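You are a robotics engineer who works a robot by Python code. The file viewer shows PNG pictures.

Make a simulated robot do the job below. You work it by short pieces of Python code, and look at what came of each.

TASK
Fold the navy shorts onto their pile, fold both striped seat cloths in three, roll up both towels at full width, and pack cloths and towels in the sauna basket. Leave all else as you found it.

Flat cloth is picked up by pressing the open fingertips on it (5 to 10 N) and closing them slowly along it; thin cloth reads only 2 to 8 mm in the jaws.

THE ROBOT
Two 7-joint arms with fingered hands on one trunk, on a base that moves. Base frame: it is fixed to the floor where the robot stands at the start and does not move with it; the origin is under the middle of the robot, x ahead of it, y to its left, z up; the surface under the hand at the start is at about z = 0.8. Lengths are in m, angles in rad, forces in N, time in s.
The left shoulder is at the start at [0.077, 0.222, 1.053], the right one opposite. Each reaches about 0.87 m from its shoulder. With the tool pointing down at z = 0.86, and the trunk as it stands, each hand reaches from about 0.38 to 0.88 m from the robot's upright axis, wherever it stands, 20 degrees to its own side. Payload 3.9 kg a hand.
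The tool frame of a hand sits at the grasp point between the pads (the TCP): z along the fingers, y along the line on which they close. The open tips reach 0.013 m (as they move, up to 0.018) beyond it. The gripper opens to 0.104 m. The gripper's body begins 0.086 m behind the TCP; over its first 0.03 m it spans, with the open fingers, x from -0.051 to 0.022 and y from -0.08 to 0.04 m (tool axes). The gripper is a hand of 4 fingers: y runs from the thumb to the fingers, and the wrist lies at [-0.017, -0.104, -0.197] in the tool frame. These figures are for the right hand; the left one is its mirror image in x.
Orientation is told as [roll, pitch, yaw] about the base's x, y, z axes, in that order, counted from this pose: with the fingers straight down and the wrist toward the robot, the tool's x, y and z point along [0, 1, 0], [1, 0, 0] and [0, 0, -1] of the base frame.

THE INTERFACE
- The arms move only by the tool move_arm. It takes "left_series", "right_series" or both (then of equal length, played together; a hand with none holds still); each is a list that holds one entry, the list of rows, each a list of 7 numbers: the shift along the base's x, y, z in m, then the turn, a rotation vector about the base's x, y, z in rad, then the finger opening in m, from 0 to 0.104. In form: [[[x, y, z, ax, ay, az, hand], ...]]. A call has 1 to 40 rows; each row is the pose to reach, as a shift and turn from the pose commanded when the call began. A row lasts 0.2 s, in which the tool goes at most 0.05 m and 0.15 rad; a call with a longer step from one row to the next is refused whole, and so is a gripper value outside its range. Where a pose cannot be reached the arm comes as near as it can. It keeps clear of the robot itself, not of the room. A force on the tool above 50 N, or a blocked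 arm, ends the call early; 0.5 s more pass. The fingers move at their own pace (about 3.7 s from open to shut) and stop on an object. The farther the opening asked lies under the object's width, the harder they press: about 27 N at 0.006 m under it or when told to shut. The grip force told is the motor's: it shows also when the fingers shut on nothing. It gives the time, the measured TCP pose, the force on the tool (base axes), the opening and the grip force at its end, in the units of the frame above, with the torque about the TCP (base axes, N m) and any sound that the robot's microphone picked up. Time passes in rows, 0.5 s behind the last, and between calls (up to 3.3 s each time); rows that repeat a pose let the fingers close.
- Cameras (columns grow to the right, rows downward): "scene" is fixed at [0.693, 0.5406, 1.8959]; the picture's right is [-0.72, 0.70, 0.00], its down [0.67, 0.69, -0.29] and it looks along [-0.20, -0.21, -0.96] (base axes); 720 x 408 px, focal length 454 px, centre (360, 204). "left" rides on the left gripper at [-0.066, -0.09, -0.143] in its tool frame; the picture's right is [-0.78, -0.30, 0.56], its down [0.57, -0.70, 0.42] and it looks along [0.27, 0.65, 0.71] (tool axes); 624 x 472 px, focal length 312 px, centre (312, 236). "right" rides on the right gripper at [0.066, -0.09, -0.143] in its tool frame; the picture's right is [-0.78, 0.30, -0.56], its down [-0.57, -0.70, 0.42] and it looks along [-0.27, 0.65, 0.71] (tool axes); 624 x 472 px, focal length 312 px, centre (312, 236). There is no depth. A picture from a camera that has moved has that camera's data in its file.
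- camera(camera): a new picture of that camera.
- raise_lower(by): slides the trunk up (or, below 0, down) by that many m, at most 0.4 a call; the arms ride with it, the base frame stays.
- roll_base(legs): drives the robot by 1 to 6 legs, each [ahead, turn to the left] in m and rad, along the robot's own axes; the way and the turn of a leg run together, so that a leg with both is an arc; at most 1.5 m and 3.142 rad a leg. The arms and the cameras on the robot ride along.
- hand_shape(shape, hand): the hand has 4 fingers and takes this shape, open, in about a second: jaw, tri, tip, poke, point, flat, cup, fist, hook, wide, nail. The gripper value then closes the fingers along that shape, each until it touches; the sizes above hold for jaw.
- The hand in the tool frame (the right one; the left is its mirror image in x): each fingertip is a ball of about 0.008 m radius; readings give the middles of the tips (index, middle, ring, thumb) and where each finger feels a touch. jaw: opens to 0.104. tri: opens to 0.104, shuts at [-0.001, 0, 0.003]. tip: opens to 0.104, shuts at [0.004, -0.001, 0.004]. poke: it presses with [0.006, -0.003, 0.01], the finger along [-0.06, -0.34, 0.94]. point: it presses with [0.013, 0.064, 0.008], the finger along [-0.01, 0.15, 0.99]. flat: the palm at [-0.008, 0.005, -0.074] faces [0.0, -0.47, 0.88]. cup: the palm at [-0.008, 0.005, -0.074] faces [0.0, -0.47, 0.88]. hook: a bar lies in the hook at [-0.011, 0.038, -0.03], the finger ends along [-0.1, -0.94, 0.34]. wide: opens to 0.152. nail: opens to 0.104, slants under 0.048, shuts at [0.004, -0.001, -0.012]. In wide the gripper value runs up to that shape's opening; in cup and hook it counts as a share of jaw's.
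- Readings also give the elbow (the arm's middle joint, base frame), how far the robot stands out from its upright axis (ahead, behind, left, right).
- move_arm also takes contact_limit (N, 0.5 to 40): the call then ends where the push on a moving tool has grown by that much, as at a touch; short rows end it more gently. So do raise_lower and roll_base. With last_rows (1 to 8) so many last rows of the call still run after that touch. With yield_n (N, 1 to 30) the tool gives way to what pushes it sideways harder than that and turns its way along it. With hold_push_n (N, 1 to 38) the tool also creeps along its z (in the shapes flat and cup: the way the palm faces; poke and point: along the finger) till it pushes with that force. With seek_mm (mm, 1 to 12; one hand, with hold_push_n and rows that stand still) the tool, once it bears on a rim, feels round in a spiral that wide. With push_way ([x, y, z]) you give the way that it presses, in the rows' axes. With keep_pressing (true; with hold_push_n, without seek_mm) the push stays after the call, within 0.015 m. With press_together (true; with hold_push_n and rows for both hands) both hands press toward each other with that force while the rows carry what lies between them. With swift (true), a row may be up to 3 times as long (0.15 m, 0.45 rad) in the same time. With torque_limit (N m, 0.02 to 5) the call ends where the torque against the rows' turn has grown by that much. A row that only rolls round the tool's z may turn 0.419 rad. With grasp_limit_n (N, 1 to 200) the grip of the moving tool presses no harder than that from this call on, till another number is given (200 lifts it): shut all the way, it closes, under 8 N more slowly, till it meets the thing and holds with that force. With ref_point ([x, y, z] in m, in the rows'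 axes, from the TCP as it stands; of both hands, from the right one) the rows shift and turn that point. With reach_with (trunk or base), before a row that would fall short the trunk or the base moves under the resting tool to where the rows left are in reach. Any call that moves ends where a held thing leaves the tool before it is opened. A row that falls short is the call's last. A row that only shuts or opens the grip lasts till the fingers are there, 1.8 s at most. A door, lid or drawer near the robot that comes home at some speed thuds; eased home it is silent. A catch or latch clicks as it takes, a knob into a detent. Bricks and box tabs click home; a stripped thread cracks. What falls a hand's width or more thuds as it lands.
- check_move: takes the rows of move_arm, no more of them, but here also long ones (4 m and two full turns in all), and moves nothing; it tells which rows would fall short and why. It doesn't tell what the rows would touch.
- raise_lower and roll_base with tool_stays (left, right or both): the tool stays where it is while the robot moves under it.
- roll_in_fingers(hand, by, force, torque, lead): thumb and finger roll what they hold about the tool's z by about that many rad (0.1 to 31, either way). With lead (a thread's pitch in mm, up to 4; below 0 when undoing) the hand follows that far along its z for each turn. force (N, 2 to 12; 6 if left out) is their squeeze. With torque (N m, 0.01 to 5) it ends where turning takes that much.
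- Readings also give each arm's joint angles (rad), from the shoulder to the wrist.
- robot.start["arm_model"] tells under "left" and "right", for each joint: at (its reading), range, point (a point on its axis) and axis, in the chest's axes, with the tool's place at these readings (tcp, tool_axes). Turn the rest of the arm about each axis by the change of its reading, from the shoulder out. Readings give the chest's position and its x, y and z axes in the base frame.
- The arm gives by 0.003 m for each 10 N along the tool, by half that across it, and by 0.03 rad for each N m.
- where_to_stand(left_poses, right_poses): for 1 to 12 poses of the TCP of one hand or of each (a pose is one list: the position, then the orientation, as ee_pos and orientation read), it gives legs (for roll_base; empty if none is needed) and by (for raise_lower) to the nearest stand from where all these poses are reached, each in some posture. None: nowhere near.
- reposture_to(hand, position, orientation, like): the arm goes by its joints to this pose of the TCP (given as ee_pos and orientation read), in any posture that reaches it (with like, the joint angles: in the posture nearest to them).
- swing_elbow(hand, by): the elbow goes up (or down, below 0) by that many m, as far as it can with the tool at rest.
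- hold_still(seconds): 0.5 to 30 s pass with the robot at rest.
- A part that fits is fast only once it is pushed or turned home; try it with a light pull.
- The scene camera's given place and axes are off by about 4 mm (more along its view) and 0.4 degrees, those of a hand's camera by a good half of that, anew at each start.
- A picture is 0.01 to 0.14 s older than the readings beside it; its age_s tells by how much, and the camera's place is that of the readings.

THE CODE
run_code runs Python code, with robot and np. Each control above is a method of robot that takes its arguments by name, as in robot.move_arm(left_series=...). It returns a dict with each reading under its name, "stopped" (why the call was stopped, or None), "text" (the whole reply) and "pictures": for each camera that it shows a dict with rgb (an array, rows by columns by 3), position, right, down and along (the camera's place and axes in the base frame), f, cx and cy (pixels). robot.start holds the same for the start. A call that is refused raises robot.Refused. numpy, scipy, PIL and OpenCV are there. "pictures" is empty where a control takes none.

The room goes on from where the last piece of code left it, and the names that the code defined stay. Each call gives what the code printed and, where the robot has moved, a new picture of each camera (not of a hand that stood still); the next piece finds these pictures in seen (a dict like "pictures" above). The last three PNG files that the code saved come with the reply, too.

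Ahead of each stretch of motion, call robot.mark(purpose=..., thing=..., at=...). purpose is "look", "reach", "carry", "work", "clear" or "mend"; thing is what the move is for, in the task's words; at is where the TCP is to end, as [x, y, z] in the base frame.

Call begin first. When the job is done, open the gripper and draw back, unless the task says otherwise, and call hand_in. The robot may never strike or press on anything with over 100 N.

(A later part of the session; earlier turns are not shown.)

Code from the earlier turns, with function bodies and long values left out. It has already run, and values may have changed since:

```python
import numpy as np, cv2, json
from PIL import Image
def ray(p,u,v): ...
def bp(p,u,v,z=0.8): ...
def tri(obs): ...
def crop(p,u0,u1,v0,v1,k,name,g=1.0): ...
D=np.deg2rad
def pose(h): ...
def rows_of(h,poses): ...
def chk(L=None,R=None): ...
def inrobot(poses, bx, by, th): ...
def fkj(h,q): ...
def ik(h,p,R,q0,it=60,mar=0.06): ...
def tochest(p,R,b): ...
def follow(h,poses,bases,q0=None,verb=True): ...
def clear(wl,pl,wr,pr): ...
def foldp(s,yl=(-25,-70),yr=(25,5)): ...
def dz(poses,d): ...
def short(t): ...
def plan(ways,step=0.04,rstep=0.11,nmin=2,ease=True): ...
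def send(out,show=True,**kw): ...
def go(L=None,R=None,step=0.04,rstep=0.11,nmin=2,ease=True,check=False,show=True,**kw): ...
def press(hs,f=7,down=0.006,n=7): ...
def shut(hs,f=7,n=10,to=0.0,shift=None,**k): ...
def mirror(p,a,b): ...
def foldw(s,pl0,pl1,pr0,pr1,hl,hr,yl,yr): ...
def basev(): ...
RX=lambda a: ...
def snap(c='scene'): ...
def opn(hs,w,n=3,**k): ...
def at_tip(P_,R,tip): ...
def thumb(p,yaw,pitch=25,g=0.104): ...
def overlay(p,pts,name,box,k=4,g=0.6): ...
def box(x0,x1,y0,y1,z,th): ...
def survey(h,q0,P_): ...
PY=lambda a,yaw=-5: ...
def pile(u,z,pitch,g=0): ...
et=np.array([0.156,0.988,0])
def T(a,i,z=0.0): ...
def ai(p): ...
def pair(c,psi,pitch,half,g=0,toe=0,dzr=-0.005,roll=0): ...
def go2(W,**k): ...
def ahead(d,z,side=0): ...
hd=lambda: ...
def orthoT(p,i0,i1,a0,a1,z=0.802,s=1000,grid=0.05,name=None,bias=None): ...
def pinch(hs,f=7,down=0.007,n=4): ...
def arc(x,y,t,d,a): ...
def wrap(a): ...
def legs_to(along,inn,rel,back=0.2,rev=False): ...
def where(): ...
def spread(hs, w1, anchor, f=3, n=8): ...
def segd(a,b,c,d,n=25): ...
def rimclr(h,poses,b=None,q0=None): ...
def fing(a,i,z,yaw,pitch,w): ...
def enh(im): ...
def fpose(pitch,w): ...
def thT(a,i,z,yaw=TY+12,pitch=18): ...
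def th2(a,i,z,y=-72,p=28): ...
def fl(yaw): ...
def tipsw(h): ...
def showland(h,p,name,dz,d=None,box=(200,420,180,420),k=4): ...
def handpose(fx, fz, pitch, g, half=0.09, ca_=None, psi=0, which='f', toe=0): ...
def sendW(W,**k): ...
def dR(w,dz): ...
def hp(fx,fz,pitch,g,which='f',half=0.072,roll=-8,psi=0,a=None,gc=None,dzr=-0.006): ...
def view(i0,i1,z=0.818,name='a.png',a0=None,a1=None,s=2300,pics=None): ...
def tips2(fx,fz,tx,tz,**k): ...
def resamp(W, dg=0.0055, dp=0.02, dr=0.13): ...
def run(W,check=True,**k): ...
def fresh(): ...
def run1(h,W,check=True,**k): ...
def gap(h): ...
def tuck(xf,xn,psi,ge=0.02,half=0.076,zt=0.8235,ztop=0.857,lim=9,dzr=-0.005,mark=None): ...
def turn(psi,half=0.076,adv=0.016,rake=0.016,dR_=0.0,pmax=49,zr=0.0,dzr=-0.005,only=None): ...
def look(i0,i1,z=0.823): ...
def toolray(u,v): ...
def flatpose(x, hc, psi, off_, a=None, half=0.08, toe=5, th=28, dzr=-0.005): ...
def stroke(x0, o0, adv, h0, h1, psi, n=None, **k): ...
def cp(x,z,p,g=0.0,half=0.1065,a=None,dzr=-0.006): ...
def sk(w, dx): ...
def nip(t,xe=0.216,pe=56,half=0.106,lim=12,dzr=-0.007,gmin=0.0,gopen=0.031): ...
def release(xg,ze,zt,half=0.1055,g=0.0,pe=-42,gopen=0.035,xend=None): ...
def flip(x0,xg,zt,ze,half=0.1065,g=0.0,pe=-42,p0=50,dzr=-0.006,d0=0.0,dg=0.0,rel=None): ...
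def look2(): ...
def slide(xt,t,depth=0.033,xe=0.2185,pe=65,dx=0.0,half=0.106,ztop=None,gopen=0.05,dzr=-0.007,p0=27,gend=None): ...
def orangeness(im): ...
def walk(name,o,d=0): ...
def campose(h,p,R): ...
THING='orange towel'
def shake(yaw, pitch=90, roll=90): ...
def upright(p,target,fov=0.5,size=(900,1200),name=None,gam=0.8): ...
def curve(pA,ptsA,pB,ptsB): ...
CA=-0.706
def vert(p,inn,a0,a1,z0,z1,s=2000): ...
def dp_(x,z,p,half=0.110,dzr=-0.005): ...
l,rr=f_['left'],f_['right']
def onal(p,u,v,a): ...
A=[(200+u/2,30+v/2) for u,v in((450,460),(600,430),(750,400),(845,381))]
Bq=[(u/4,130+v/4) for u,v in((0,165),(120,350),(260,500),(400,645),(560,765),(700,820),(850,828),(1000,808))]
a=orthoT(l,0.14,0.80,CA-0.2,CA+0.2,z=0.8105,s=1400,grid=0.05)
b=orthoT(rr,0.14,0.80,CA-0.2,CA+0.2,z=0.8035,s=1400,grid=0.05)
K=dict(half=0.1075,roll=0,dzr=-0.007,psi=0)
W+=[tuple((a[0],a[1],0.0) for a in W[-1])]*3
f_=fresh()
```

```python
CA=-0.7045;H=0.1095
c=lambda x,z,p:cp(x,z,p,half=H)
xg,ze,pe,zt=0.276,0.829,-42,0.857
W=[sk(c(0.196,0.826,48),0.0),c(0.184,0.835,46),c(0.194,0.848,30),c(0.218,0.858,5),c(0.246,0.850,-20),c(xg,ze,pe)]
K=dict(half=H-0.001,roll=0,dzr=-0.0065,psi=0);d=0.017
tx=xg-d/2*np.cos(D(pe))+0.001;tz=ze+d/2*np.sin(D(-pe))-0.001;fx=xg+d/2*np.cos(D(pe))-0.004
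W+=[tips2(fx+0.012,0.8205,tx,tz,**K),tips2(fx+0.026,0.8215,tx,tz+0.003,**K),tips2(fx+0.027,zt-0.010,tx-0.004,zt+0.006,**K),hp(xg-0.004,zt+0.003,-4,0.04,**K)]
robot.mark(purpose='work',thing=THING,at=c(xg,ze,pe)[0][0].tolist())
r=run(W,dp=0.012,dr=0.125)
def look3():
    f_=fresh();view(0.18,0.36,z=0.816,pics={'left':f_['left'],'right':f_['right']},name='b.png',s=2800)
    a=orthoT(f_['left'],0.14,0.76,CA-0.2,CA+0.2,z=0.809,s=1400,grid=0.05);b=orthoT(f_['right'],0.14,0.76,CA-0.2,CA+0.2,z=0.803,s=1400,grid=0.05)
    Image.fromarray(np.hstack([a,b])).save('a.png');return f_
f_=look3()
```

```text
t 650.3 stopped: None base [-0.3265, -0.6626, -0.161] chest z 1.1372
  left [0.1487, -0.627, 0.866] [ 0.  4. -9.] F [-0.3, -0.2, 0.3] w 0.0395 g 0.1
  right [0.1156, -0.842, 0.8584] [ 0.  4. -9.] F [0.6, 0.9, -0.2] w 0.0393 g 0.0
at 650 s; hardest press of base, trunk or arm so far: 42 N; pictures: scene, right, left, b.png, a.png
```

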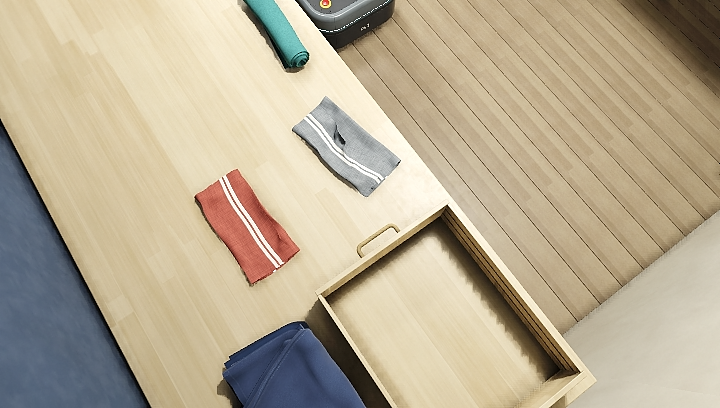

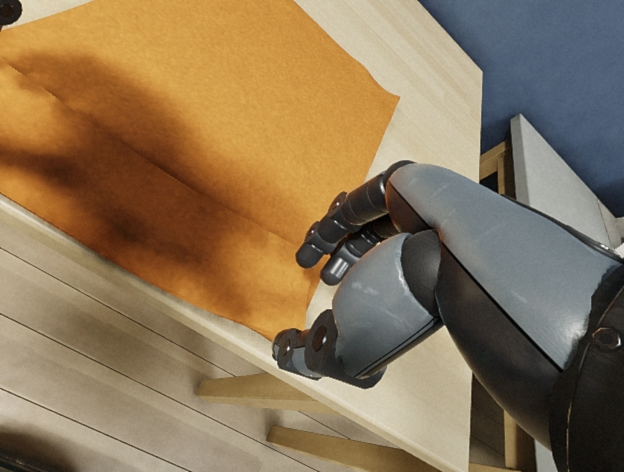

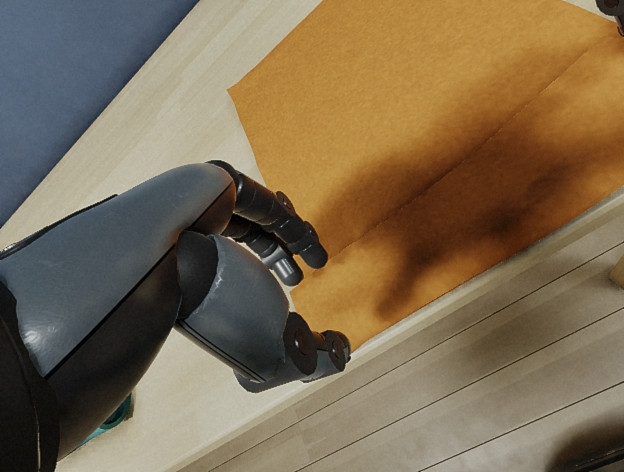

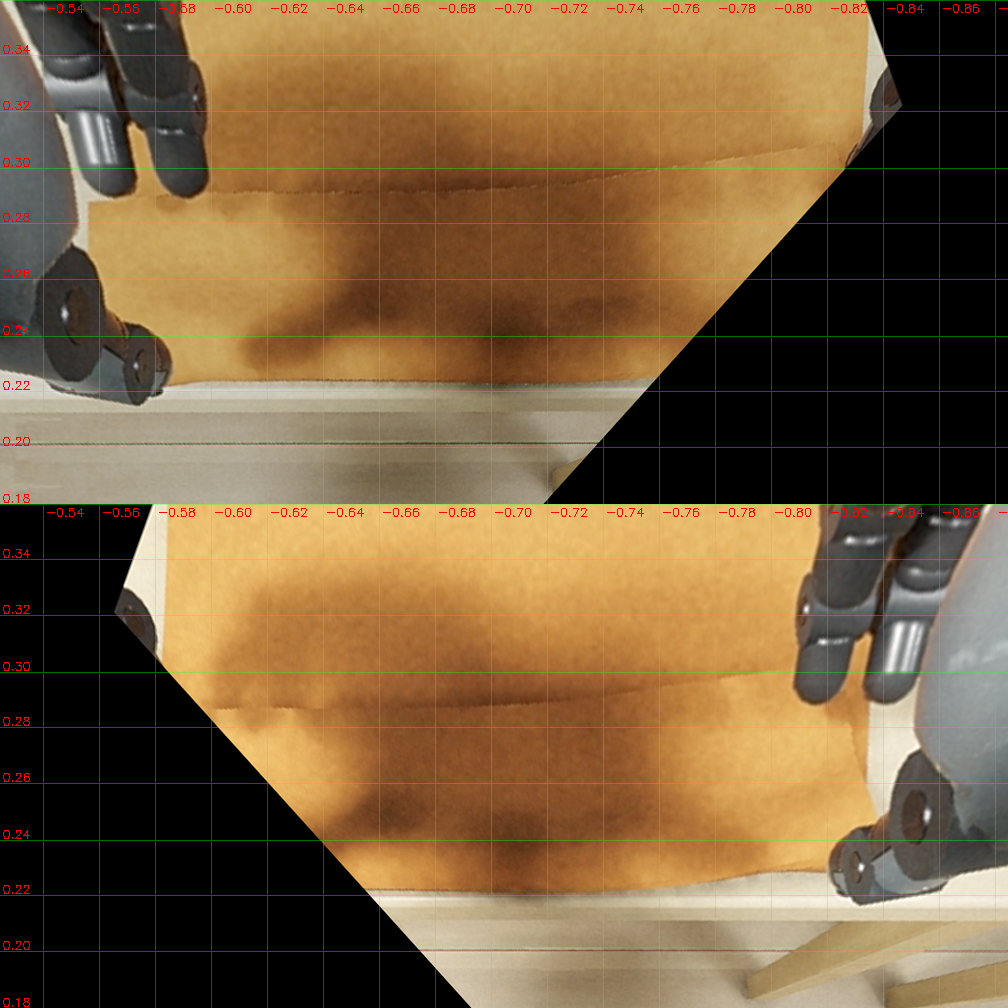

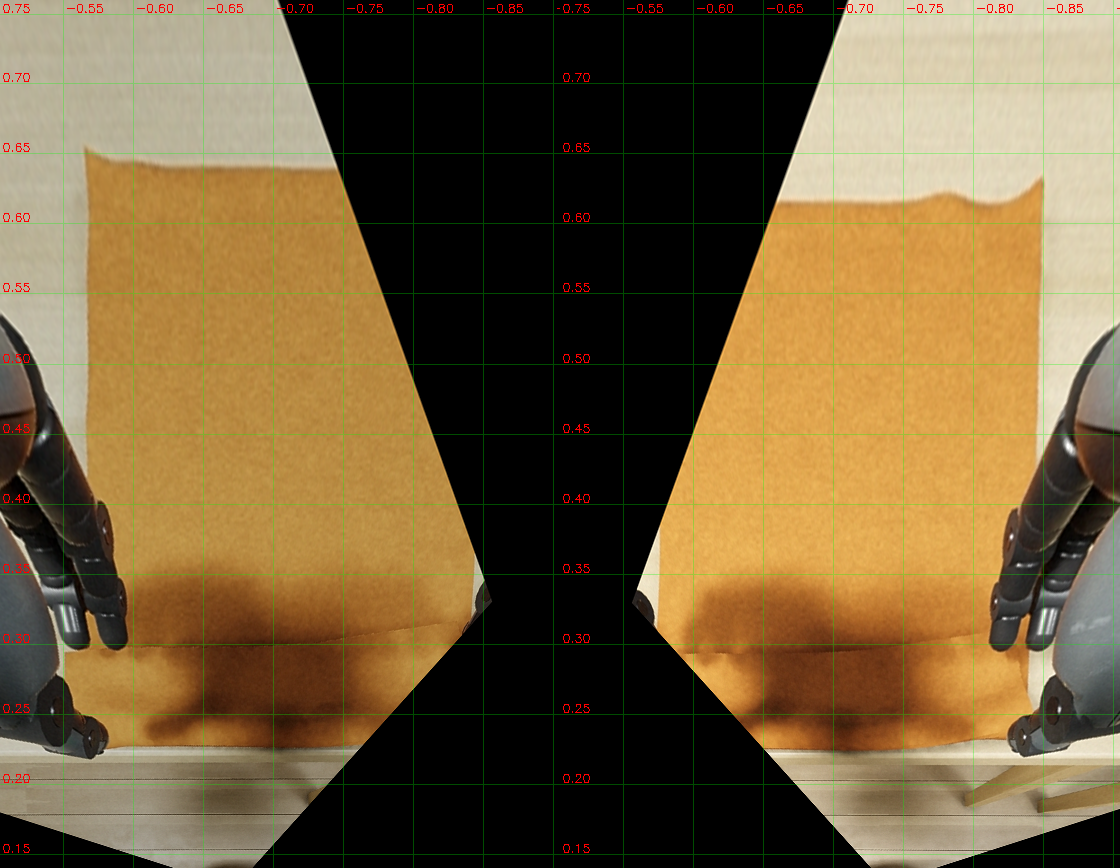

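```python
CA=-0.7055
r=slide(0.2255,0.0075,depth=0.028,xe=0.2205,pe=54,dx=-0.002,gopen=0.04,p0=25)
if r and not r['stopped']:
    r=nip(0.0075,xe=0.2185,pe=56,gopen=0.028)
f_=fresh()
Image.fromarray(np.hstack([f_['left']['rgb'][30:400,200:624],f_['right']['rgb'][30:400,0:424]])).resize((1696,740),Image.BICUBIC).save('b.png')
```

```text
t 652.8 stopped: None base [-0.3265, -0.6626, -0.161] chest z 1.1366
  left [0.1077, -0.624, 0.8031] [  0. -54.  -9.] F [-0.8, -2.0, -1.1] w 0.0267 g 0.0
  right [0.0745, -0.8332, 0.7966] [  0. -54.  -9.] F [0.6, 0.7, 0.4] w 0.0271 g 0.0
t 655.4 stopped: None base [-0.3265, -0.6626, -0.161] chest z 1.137
  left [0.1123, -0.6251, 0.8121] [ -0. -56.  -9.] F [-0.8, -1.8, 3.1] w 0.0 g 12.3
  right [0.0799, -0.8341, 0.8048] [ -1. -56.  -8.] F [1.4, 0.5, 4.8] w 0.0029 g 12.4
gaps 0.0011 0.0017
at 655 s; hardest press of base, trunk or arm so far: 42 N; pictures: scene, right, left, b.png
```

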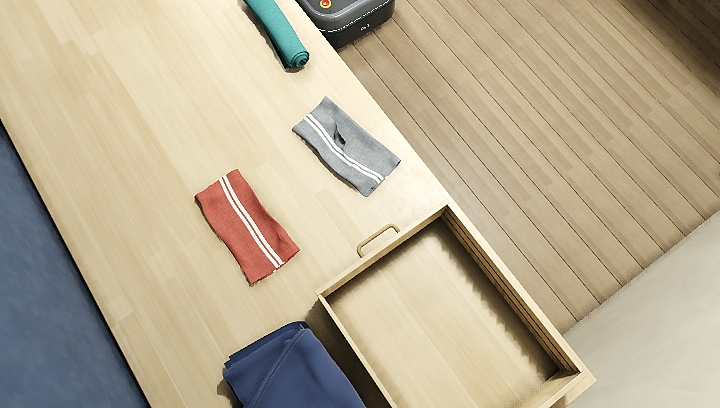

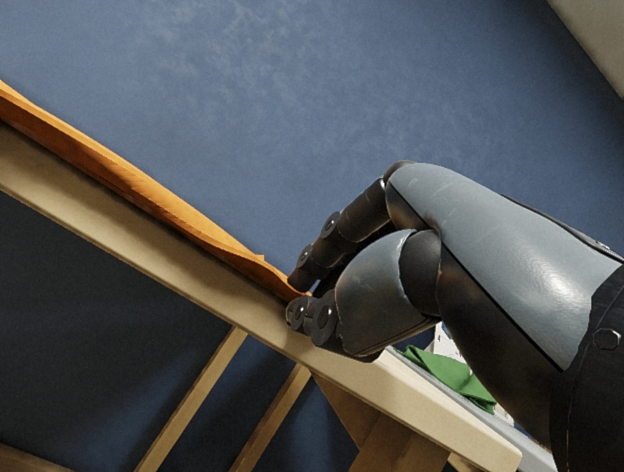

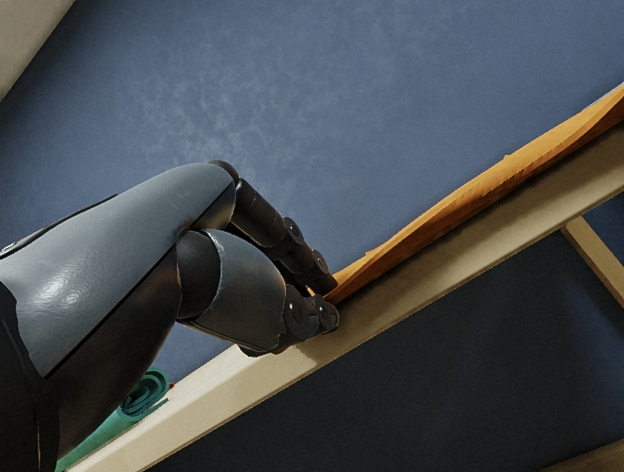

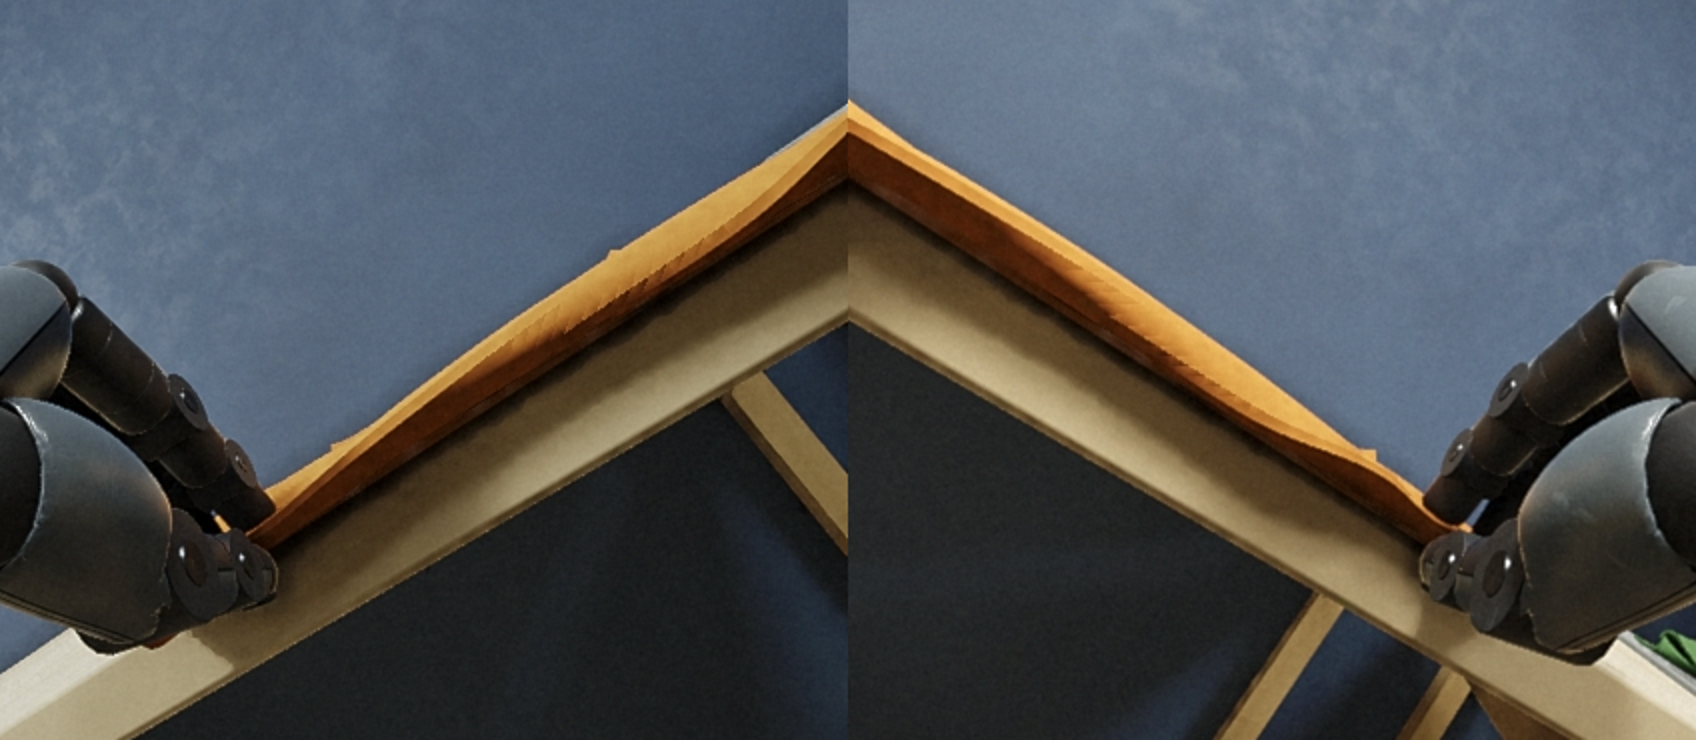

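```python
r=flip(0.182,0.273,0.855,0.830,dg=0.005,rel=(0.86,0.04))
f_=look3()
```

```text
t 660.9 stopped: None base [-0.3265, -0.6626, -0.161] chest z 1.1361
  left [0.1534, -0.6317, 0.8639] [ 0.  4. -9.] F [-0.4, -0.4, 0.2] w 0.0395 g 0.1
  right [0.1149, -0.8393, 0.8582] [-0.  4. -9.] F [0.7, 0.3, -0.1] w 0.0384 g 0.1
at 661 s; hardest press of base, trunk or arm so far: 42 N; pictures: scene, right, left, b.png, a.png
```

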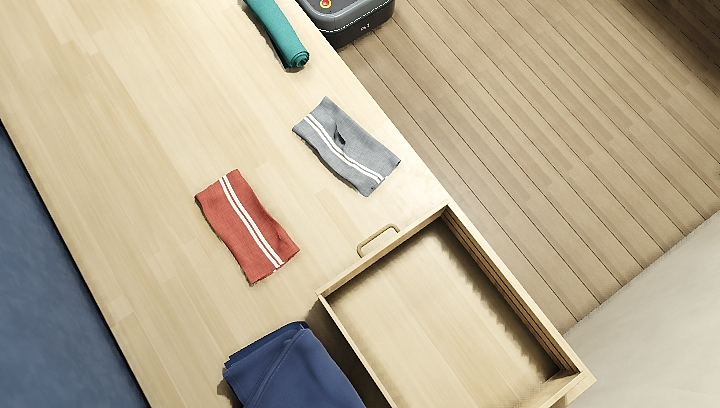

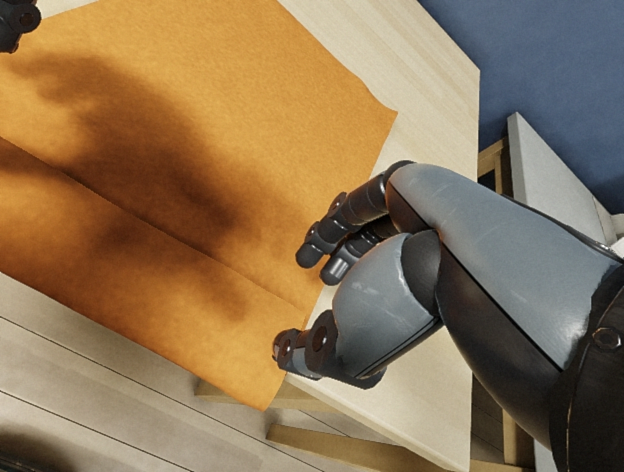

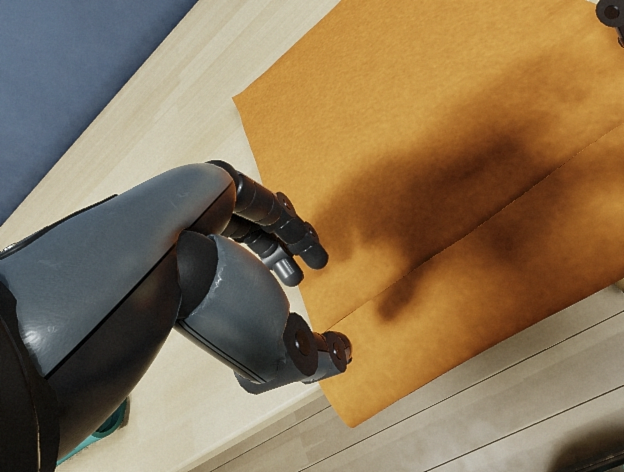

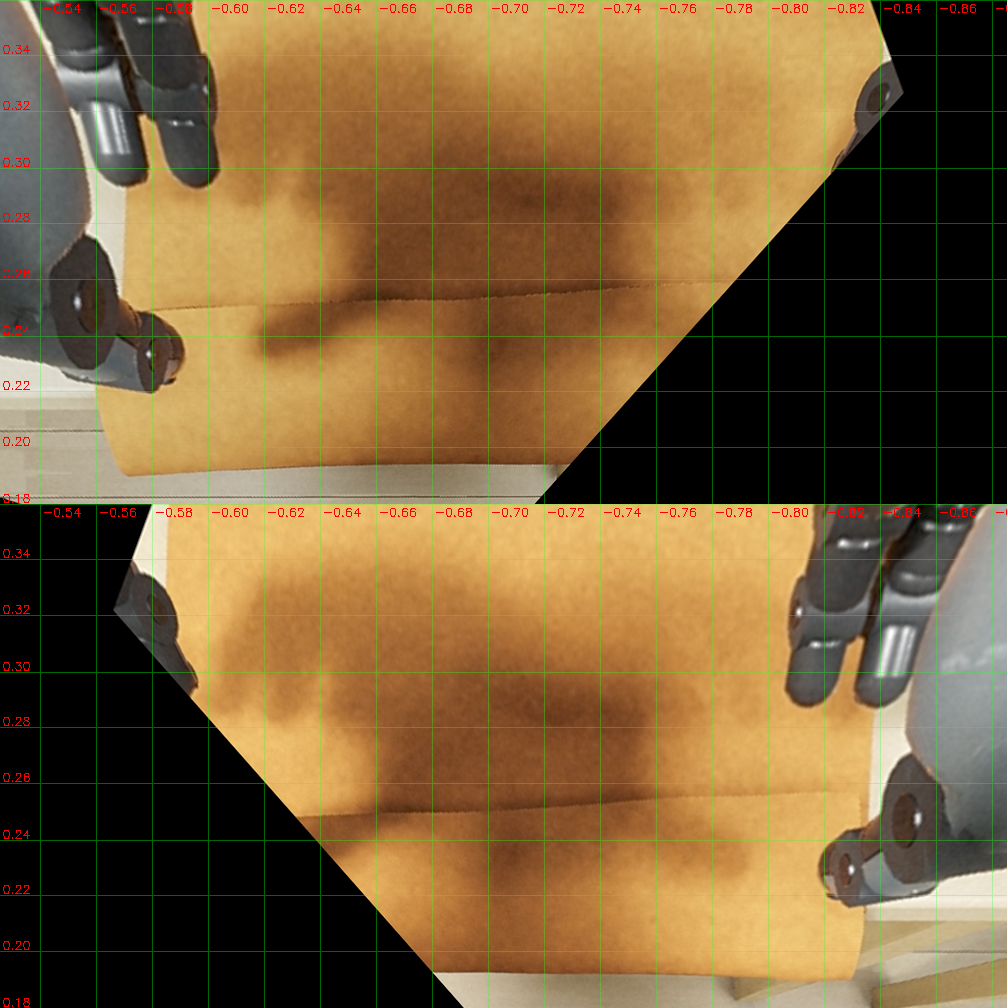

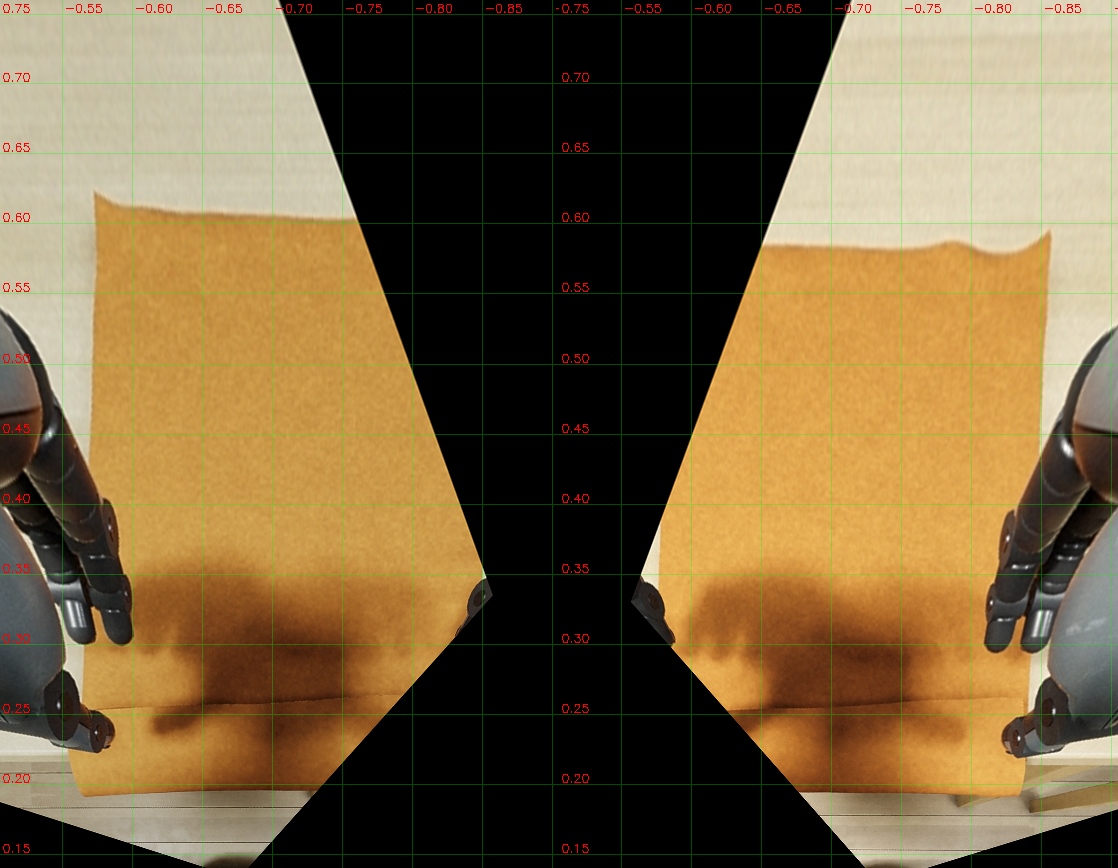

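```python
CA=-0.705
K=dict(half=0.106,roll=0,dzr=-0.007,psi=0);t=0.0075;z=0.8112+t
W=[hp(0.238,z+0.030,8,0.046,**K),hp(0.230,z+0.009,22,0.05,**K),hp(0.229,z,30,0.048,**K)]
robot.mark(purpose='mend',thing=THING,at=hp(0.2185,z,56,0.0,**K)[0][0].tolist())
r=run(W,dp=0.012,dr=0.125)
fa=fresh()
r=run([hp(0.225,z,42,0.038,**K),hp(0.2195,z-0.001,54,0.027,**K)],dp=0.012,dr=0.125)
r=nip(t,xe=0.217,pe=56,gopen=0.027,lim=20)
f_=fresh()
def two(f_,name='b.png'):Image.fromarray(np.hstack([f_['left']['rgb'][30:400,200:624],f_['right']['rgb'][30:400,0:424]])).resize((1696,740),Image.BICUBIC).save(name)
two(fa,'a.png');two(f_)
```

```text
t 663.1 stopped: None base [-0.3265, -0.6626, -0.161] chest z 1.1368
  left [0.1038, -0.6234, 0.8064] [ -0. -30.  -9.] F [-0.5, -0.6, -0.1] w 0.0481 g 0.0
  right [0.0705, -0.833, 0.7988] [ -0. -30.  -9.] F [0.1, 0.7, 1.3] w 0.0481 g 0.0
t 664.6 stopped: None base [-0.3265, -0.6626, -0.161] chest z 1.137
  left [0.1078, -0.6232, 0.803] [ -0. -54.  -9.] F [-0.2, -2.1, 0.1] w 0.025 g 8.2
  right [0.0744, -0.8321, 0.7962] [  1. -54.  -9.] F [1.4, 0.3, 1.4] w 0.0279 g 11.7
t 667.7 stopped: None base [-0.3265, -0.6626, -0.161] chest z 1.137
  left [0.1109, -0.6241, 0.8093] [  0. -56.  -9.] F [-1.9, -2.2, -0.3] w 0.0097 g 19.9
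  right [0.0779, -0.8336, 0.803] [ -1. -56.  -8.] F [0.4, 0.7, 2.9] w 0.0088 g 20.3
gaps -0.0002 0.0031
at 668 s; hardest press of base, trunk or arm so far: 42 N; pictures: scene, right, left, a.png, b.png
```

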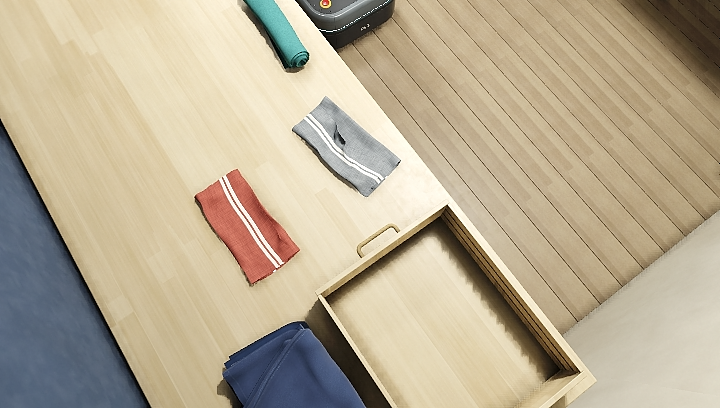

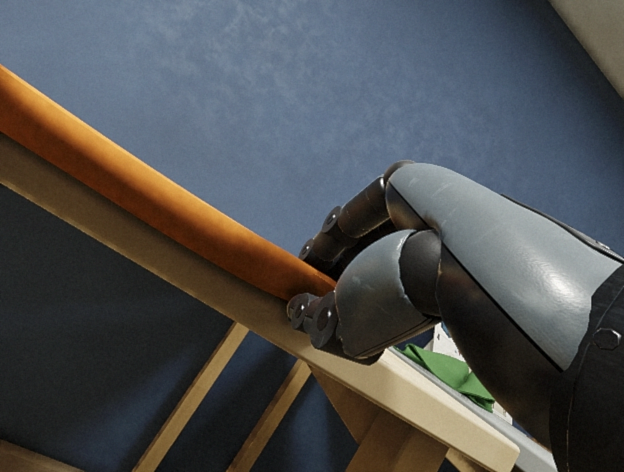

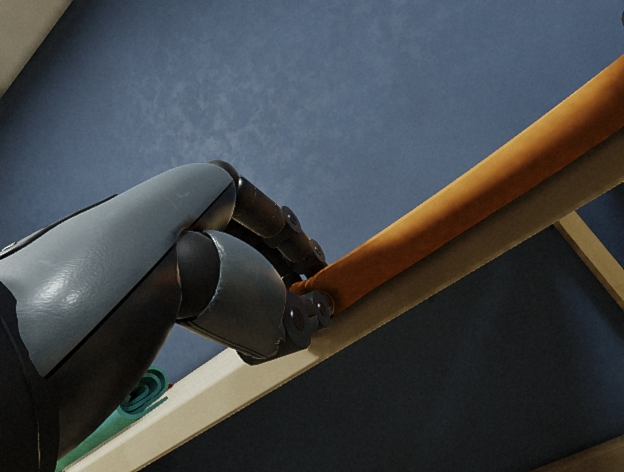

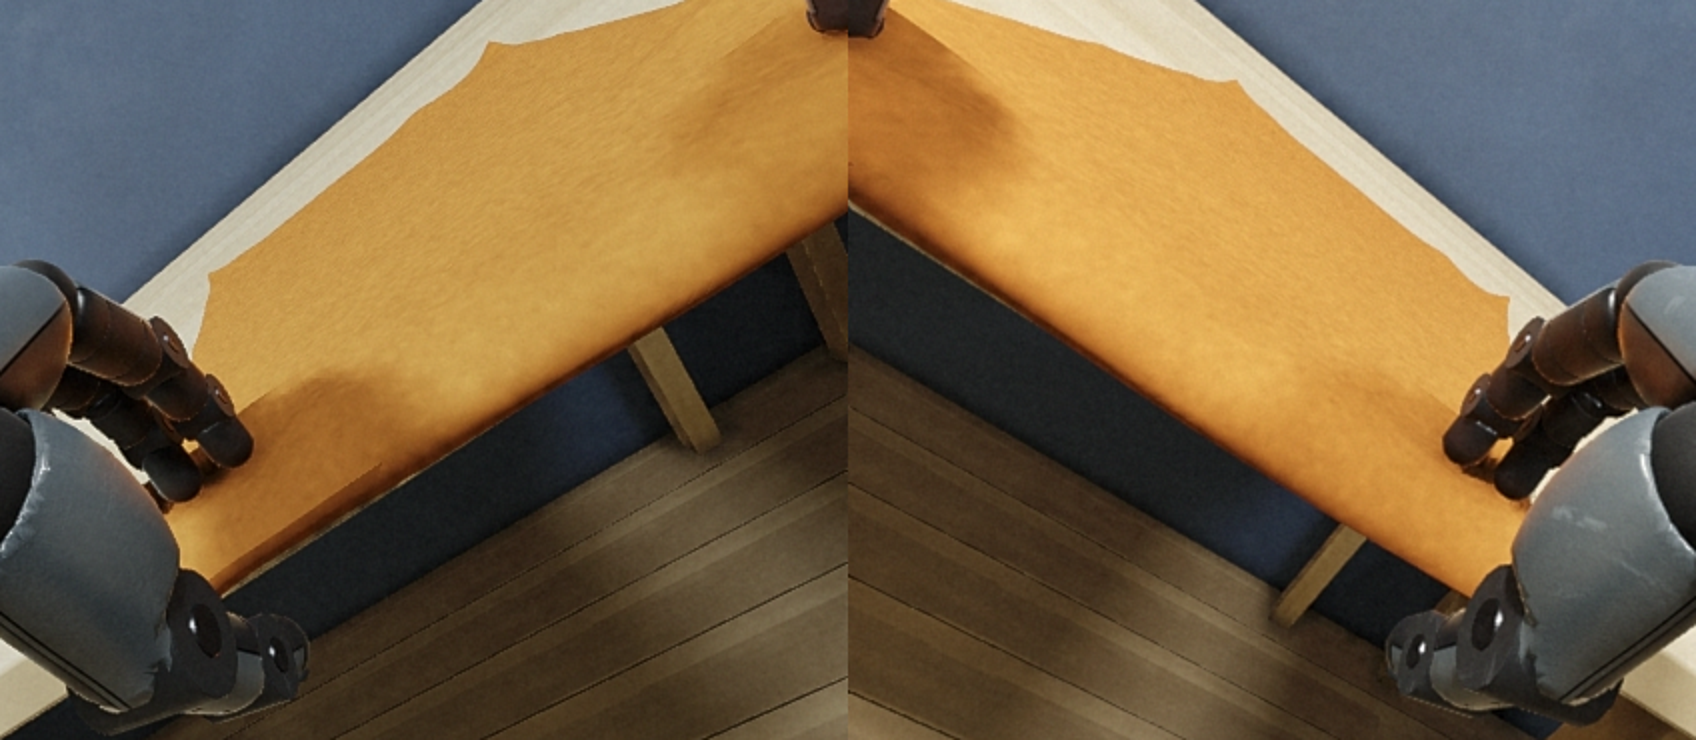

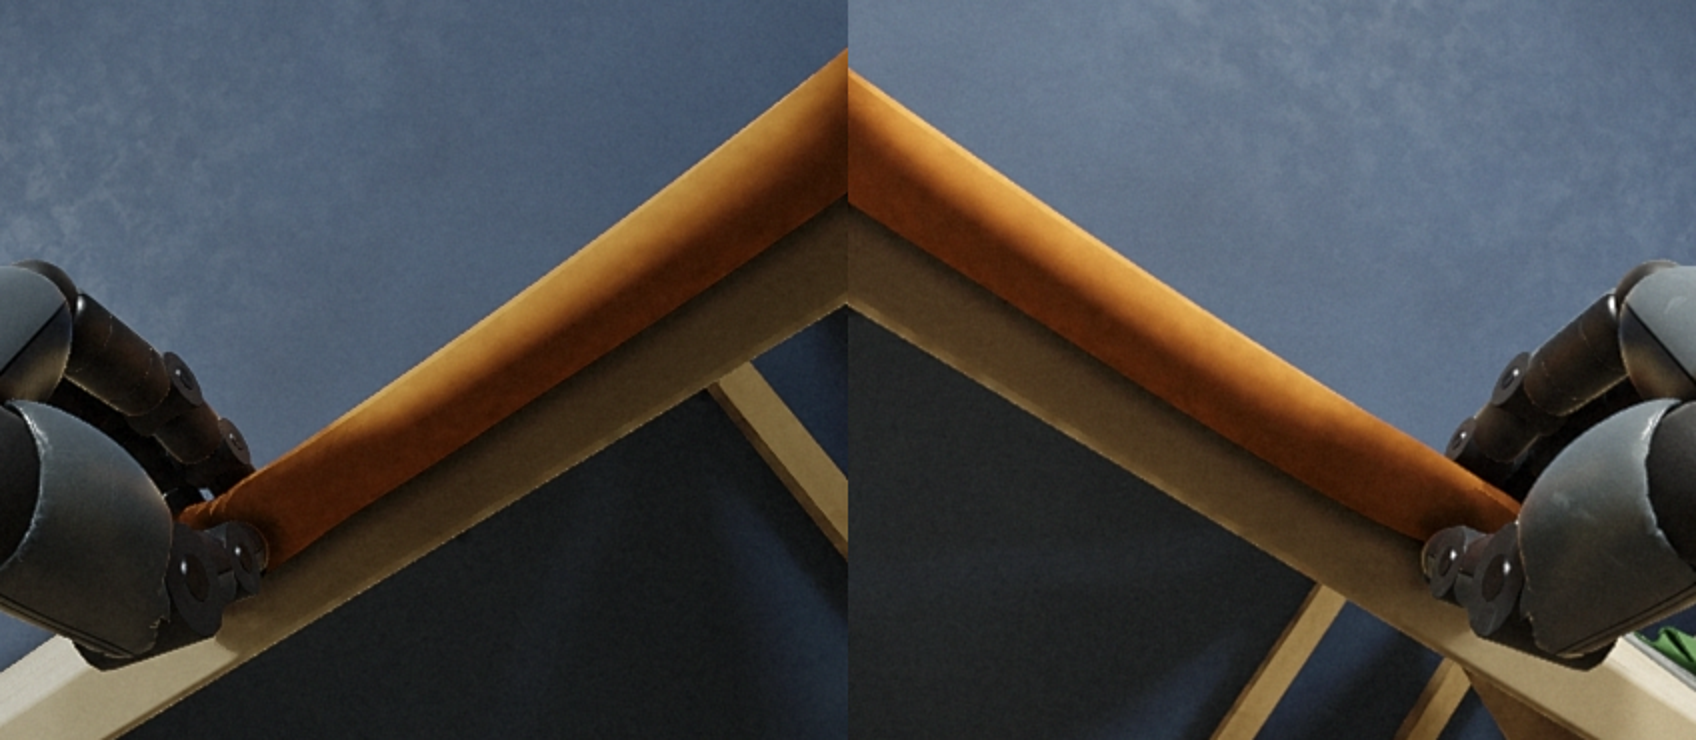

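```python
r=flip(0.182,0.275,0.855,0.830,dg=0.003)
print(gap('left'),gap('right'))
f_=fresh();view(0.18,0.36,z=0.816,pics={'left':f_['left'],'right':f_['right']},name='b.png',s=2800)
```

```text
t 671.9 stopped: None base [-0.3265, -0.6626, -0.161] chest z 1.1367
  left [0.1807, -0.6346, 0.8297] [-0. 42. -9.] F [-0.3, -1.2, 1.9] w 0.0046 g 20.0
  right [0.1451, -0.8452, 0.8227] [ 0. 42. -9.] F [0.5, 2.4, 0.5] w 0.0027 g 19.9
-0.0011500000000000017 0.002149999999999999
at 672 s; hardest press of base, trunk or arm so far: 42 N; pictures: scene, right, left, b.png
```

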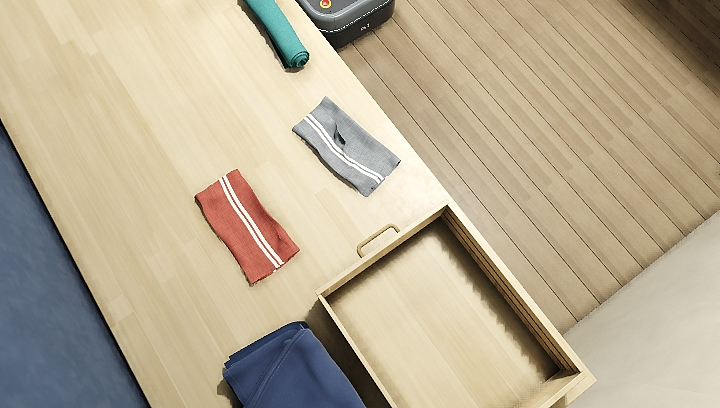

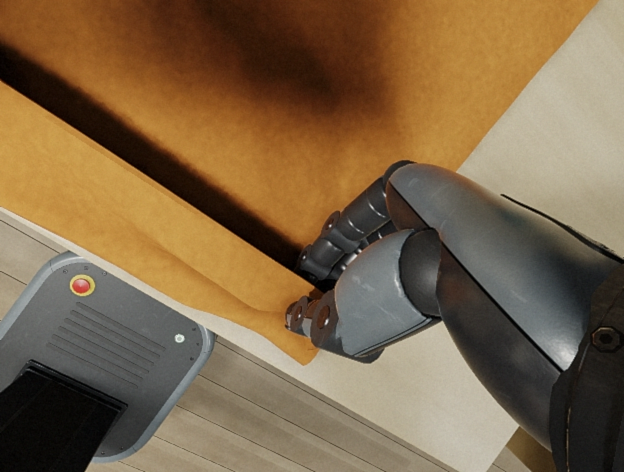

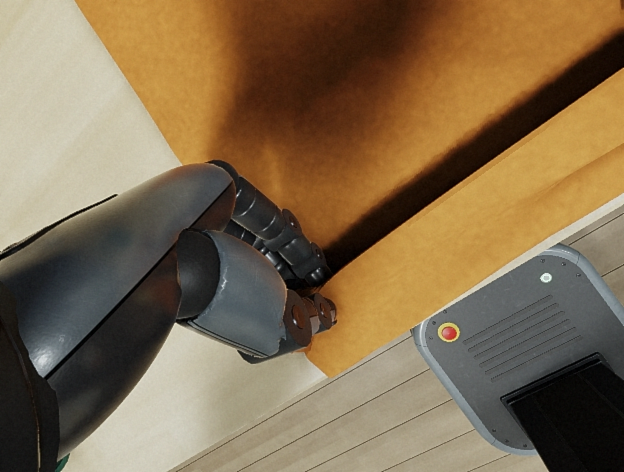

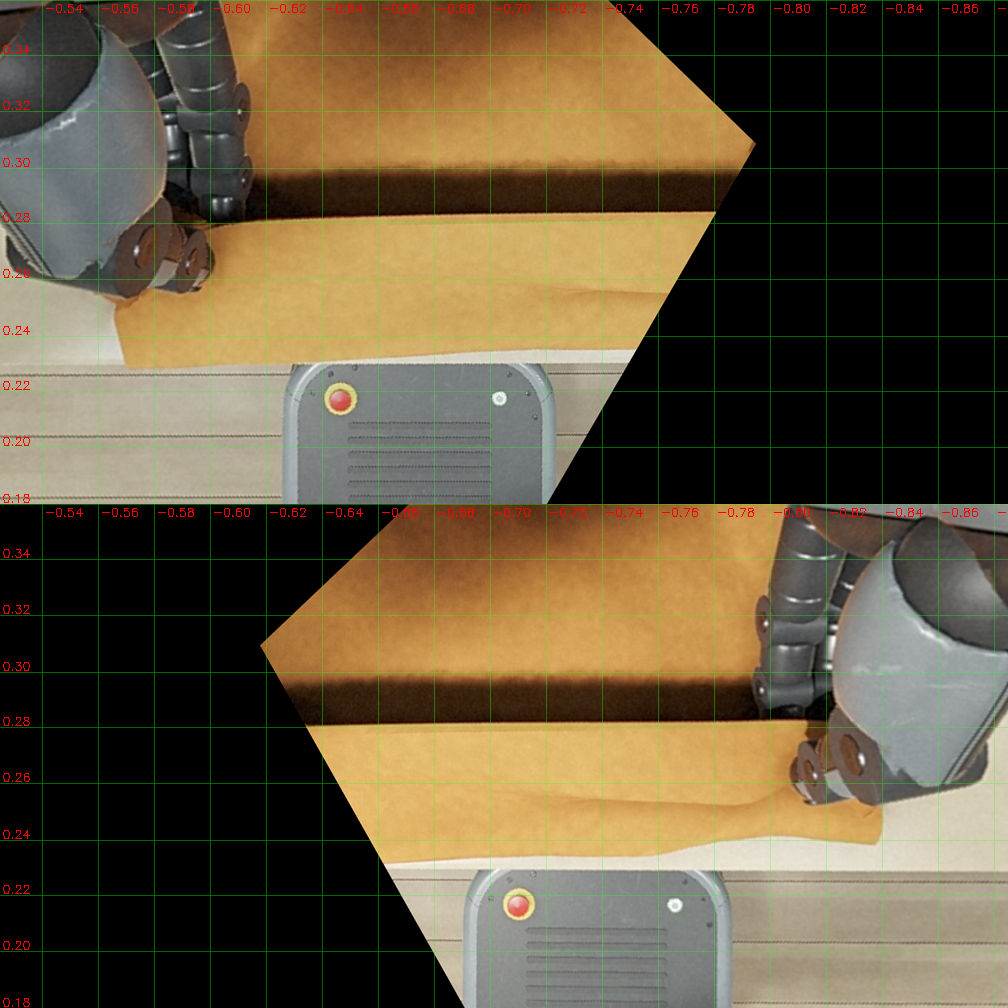

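```python
r=release(0.275,0.830,0.86,gopen=0.04,xend=0.277)
f_=look3()
```

```text
t 675.3 stopped: None base [-0.3265, -0.6626, -0.161] chest z 1.1367
  left [0.1532, -0.6308, 0.8657] [ 0.  4. -9.] F [-0.5, 0.1, 0.5] w 0.0399 g 0.1
  right [0.119, -0.8389, 0.8605] [-0.  4. -9.] F [0.8, 0.8, -0.3] w 0.0397 g 0.0
at 675 s; hardest press of base, trunk or arm so far: 42 N; pictures: scene, right, left, b.png, a.png
```

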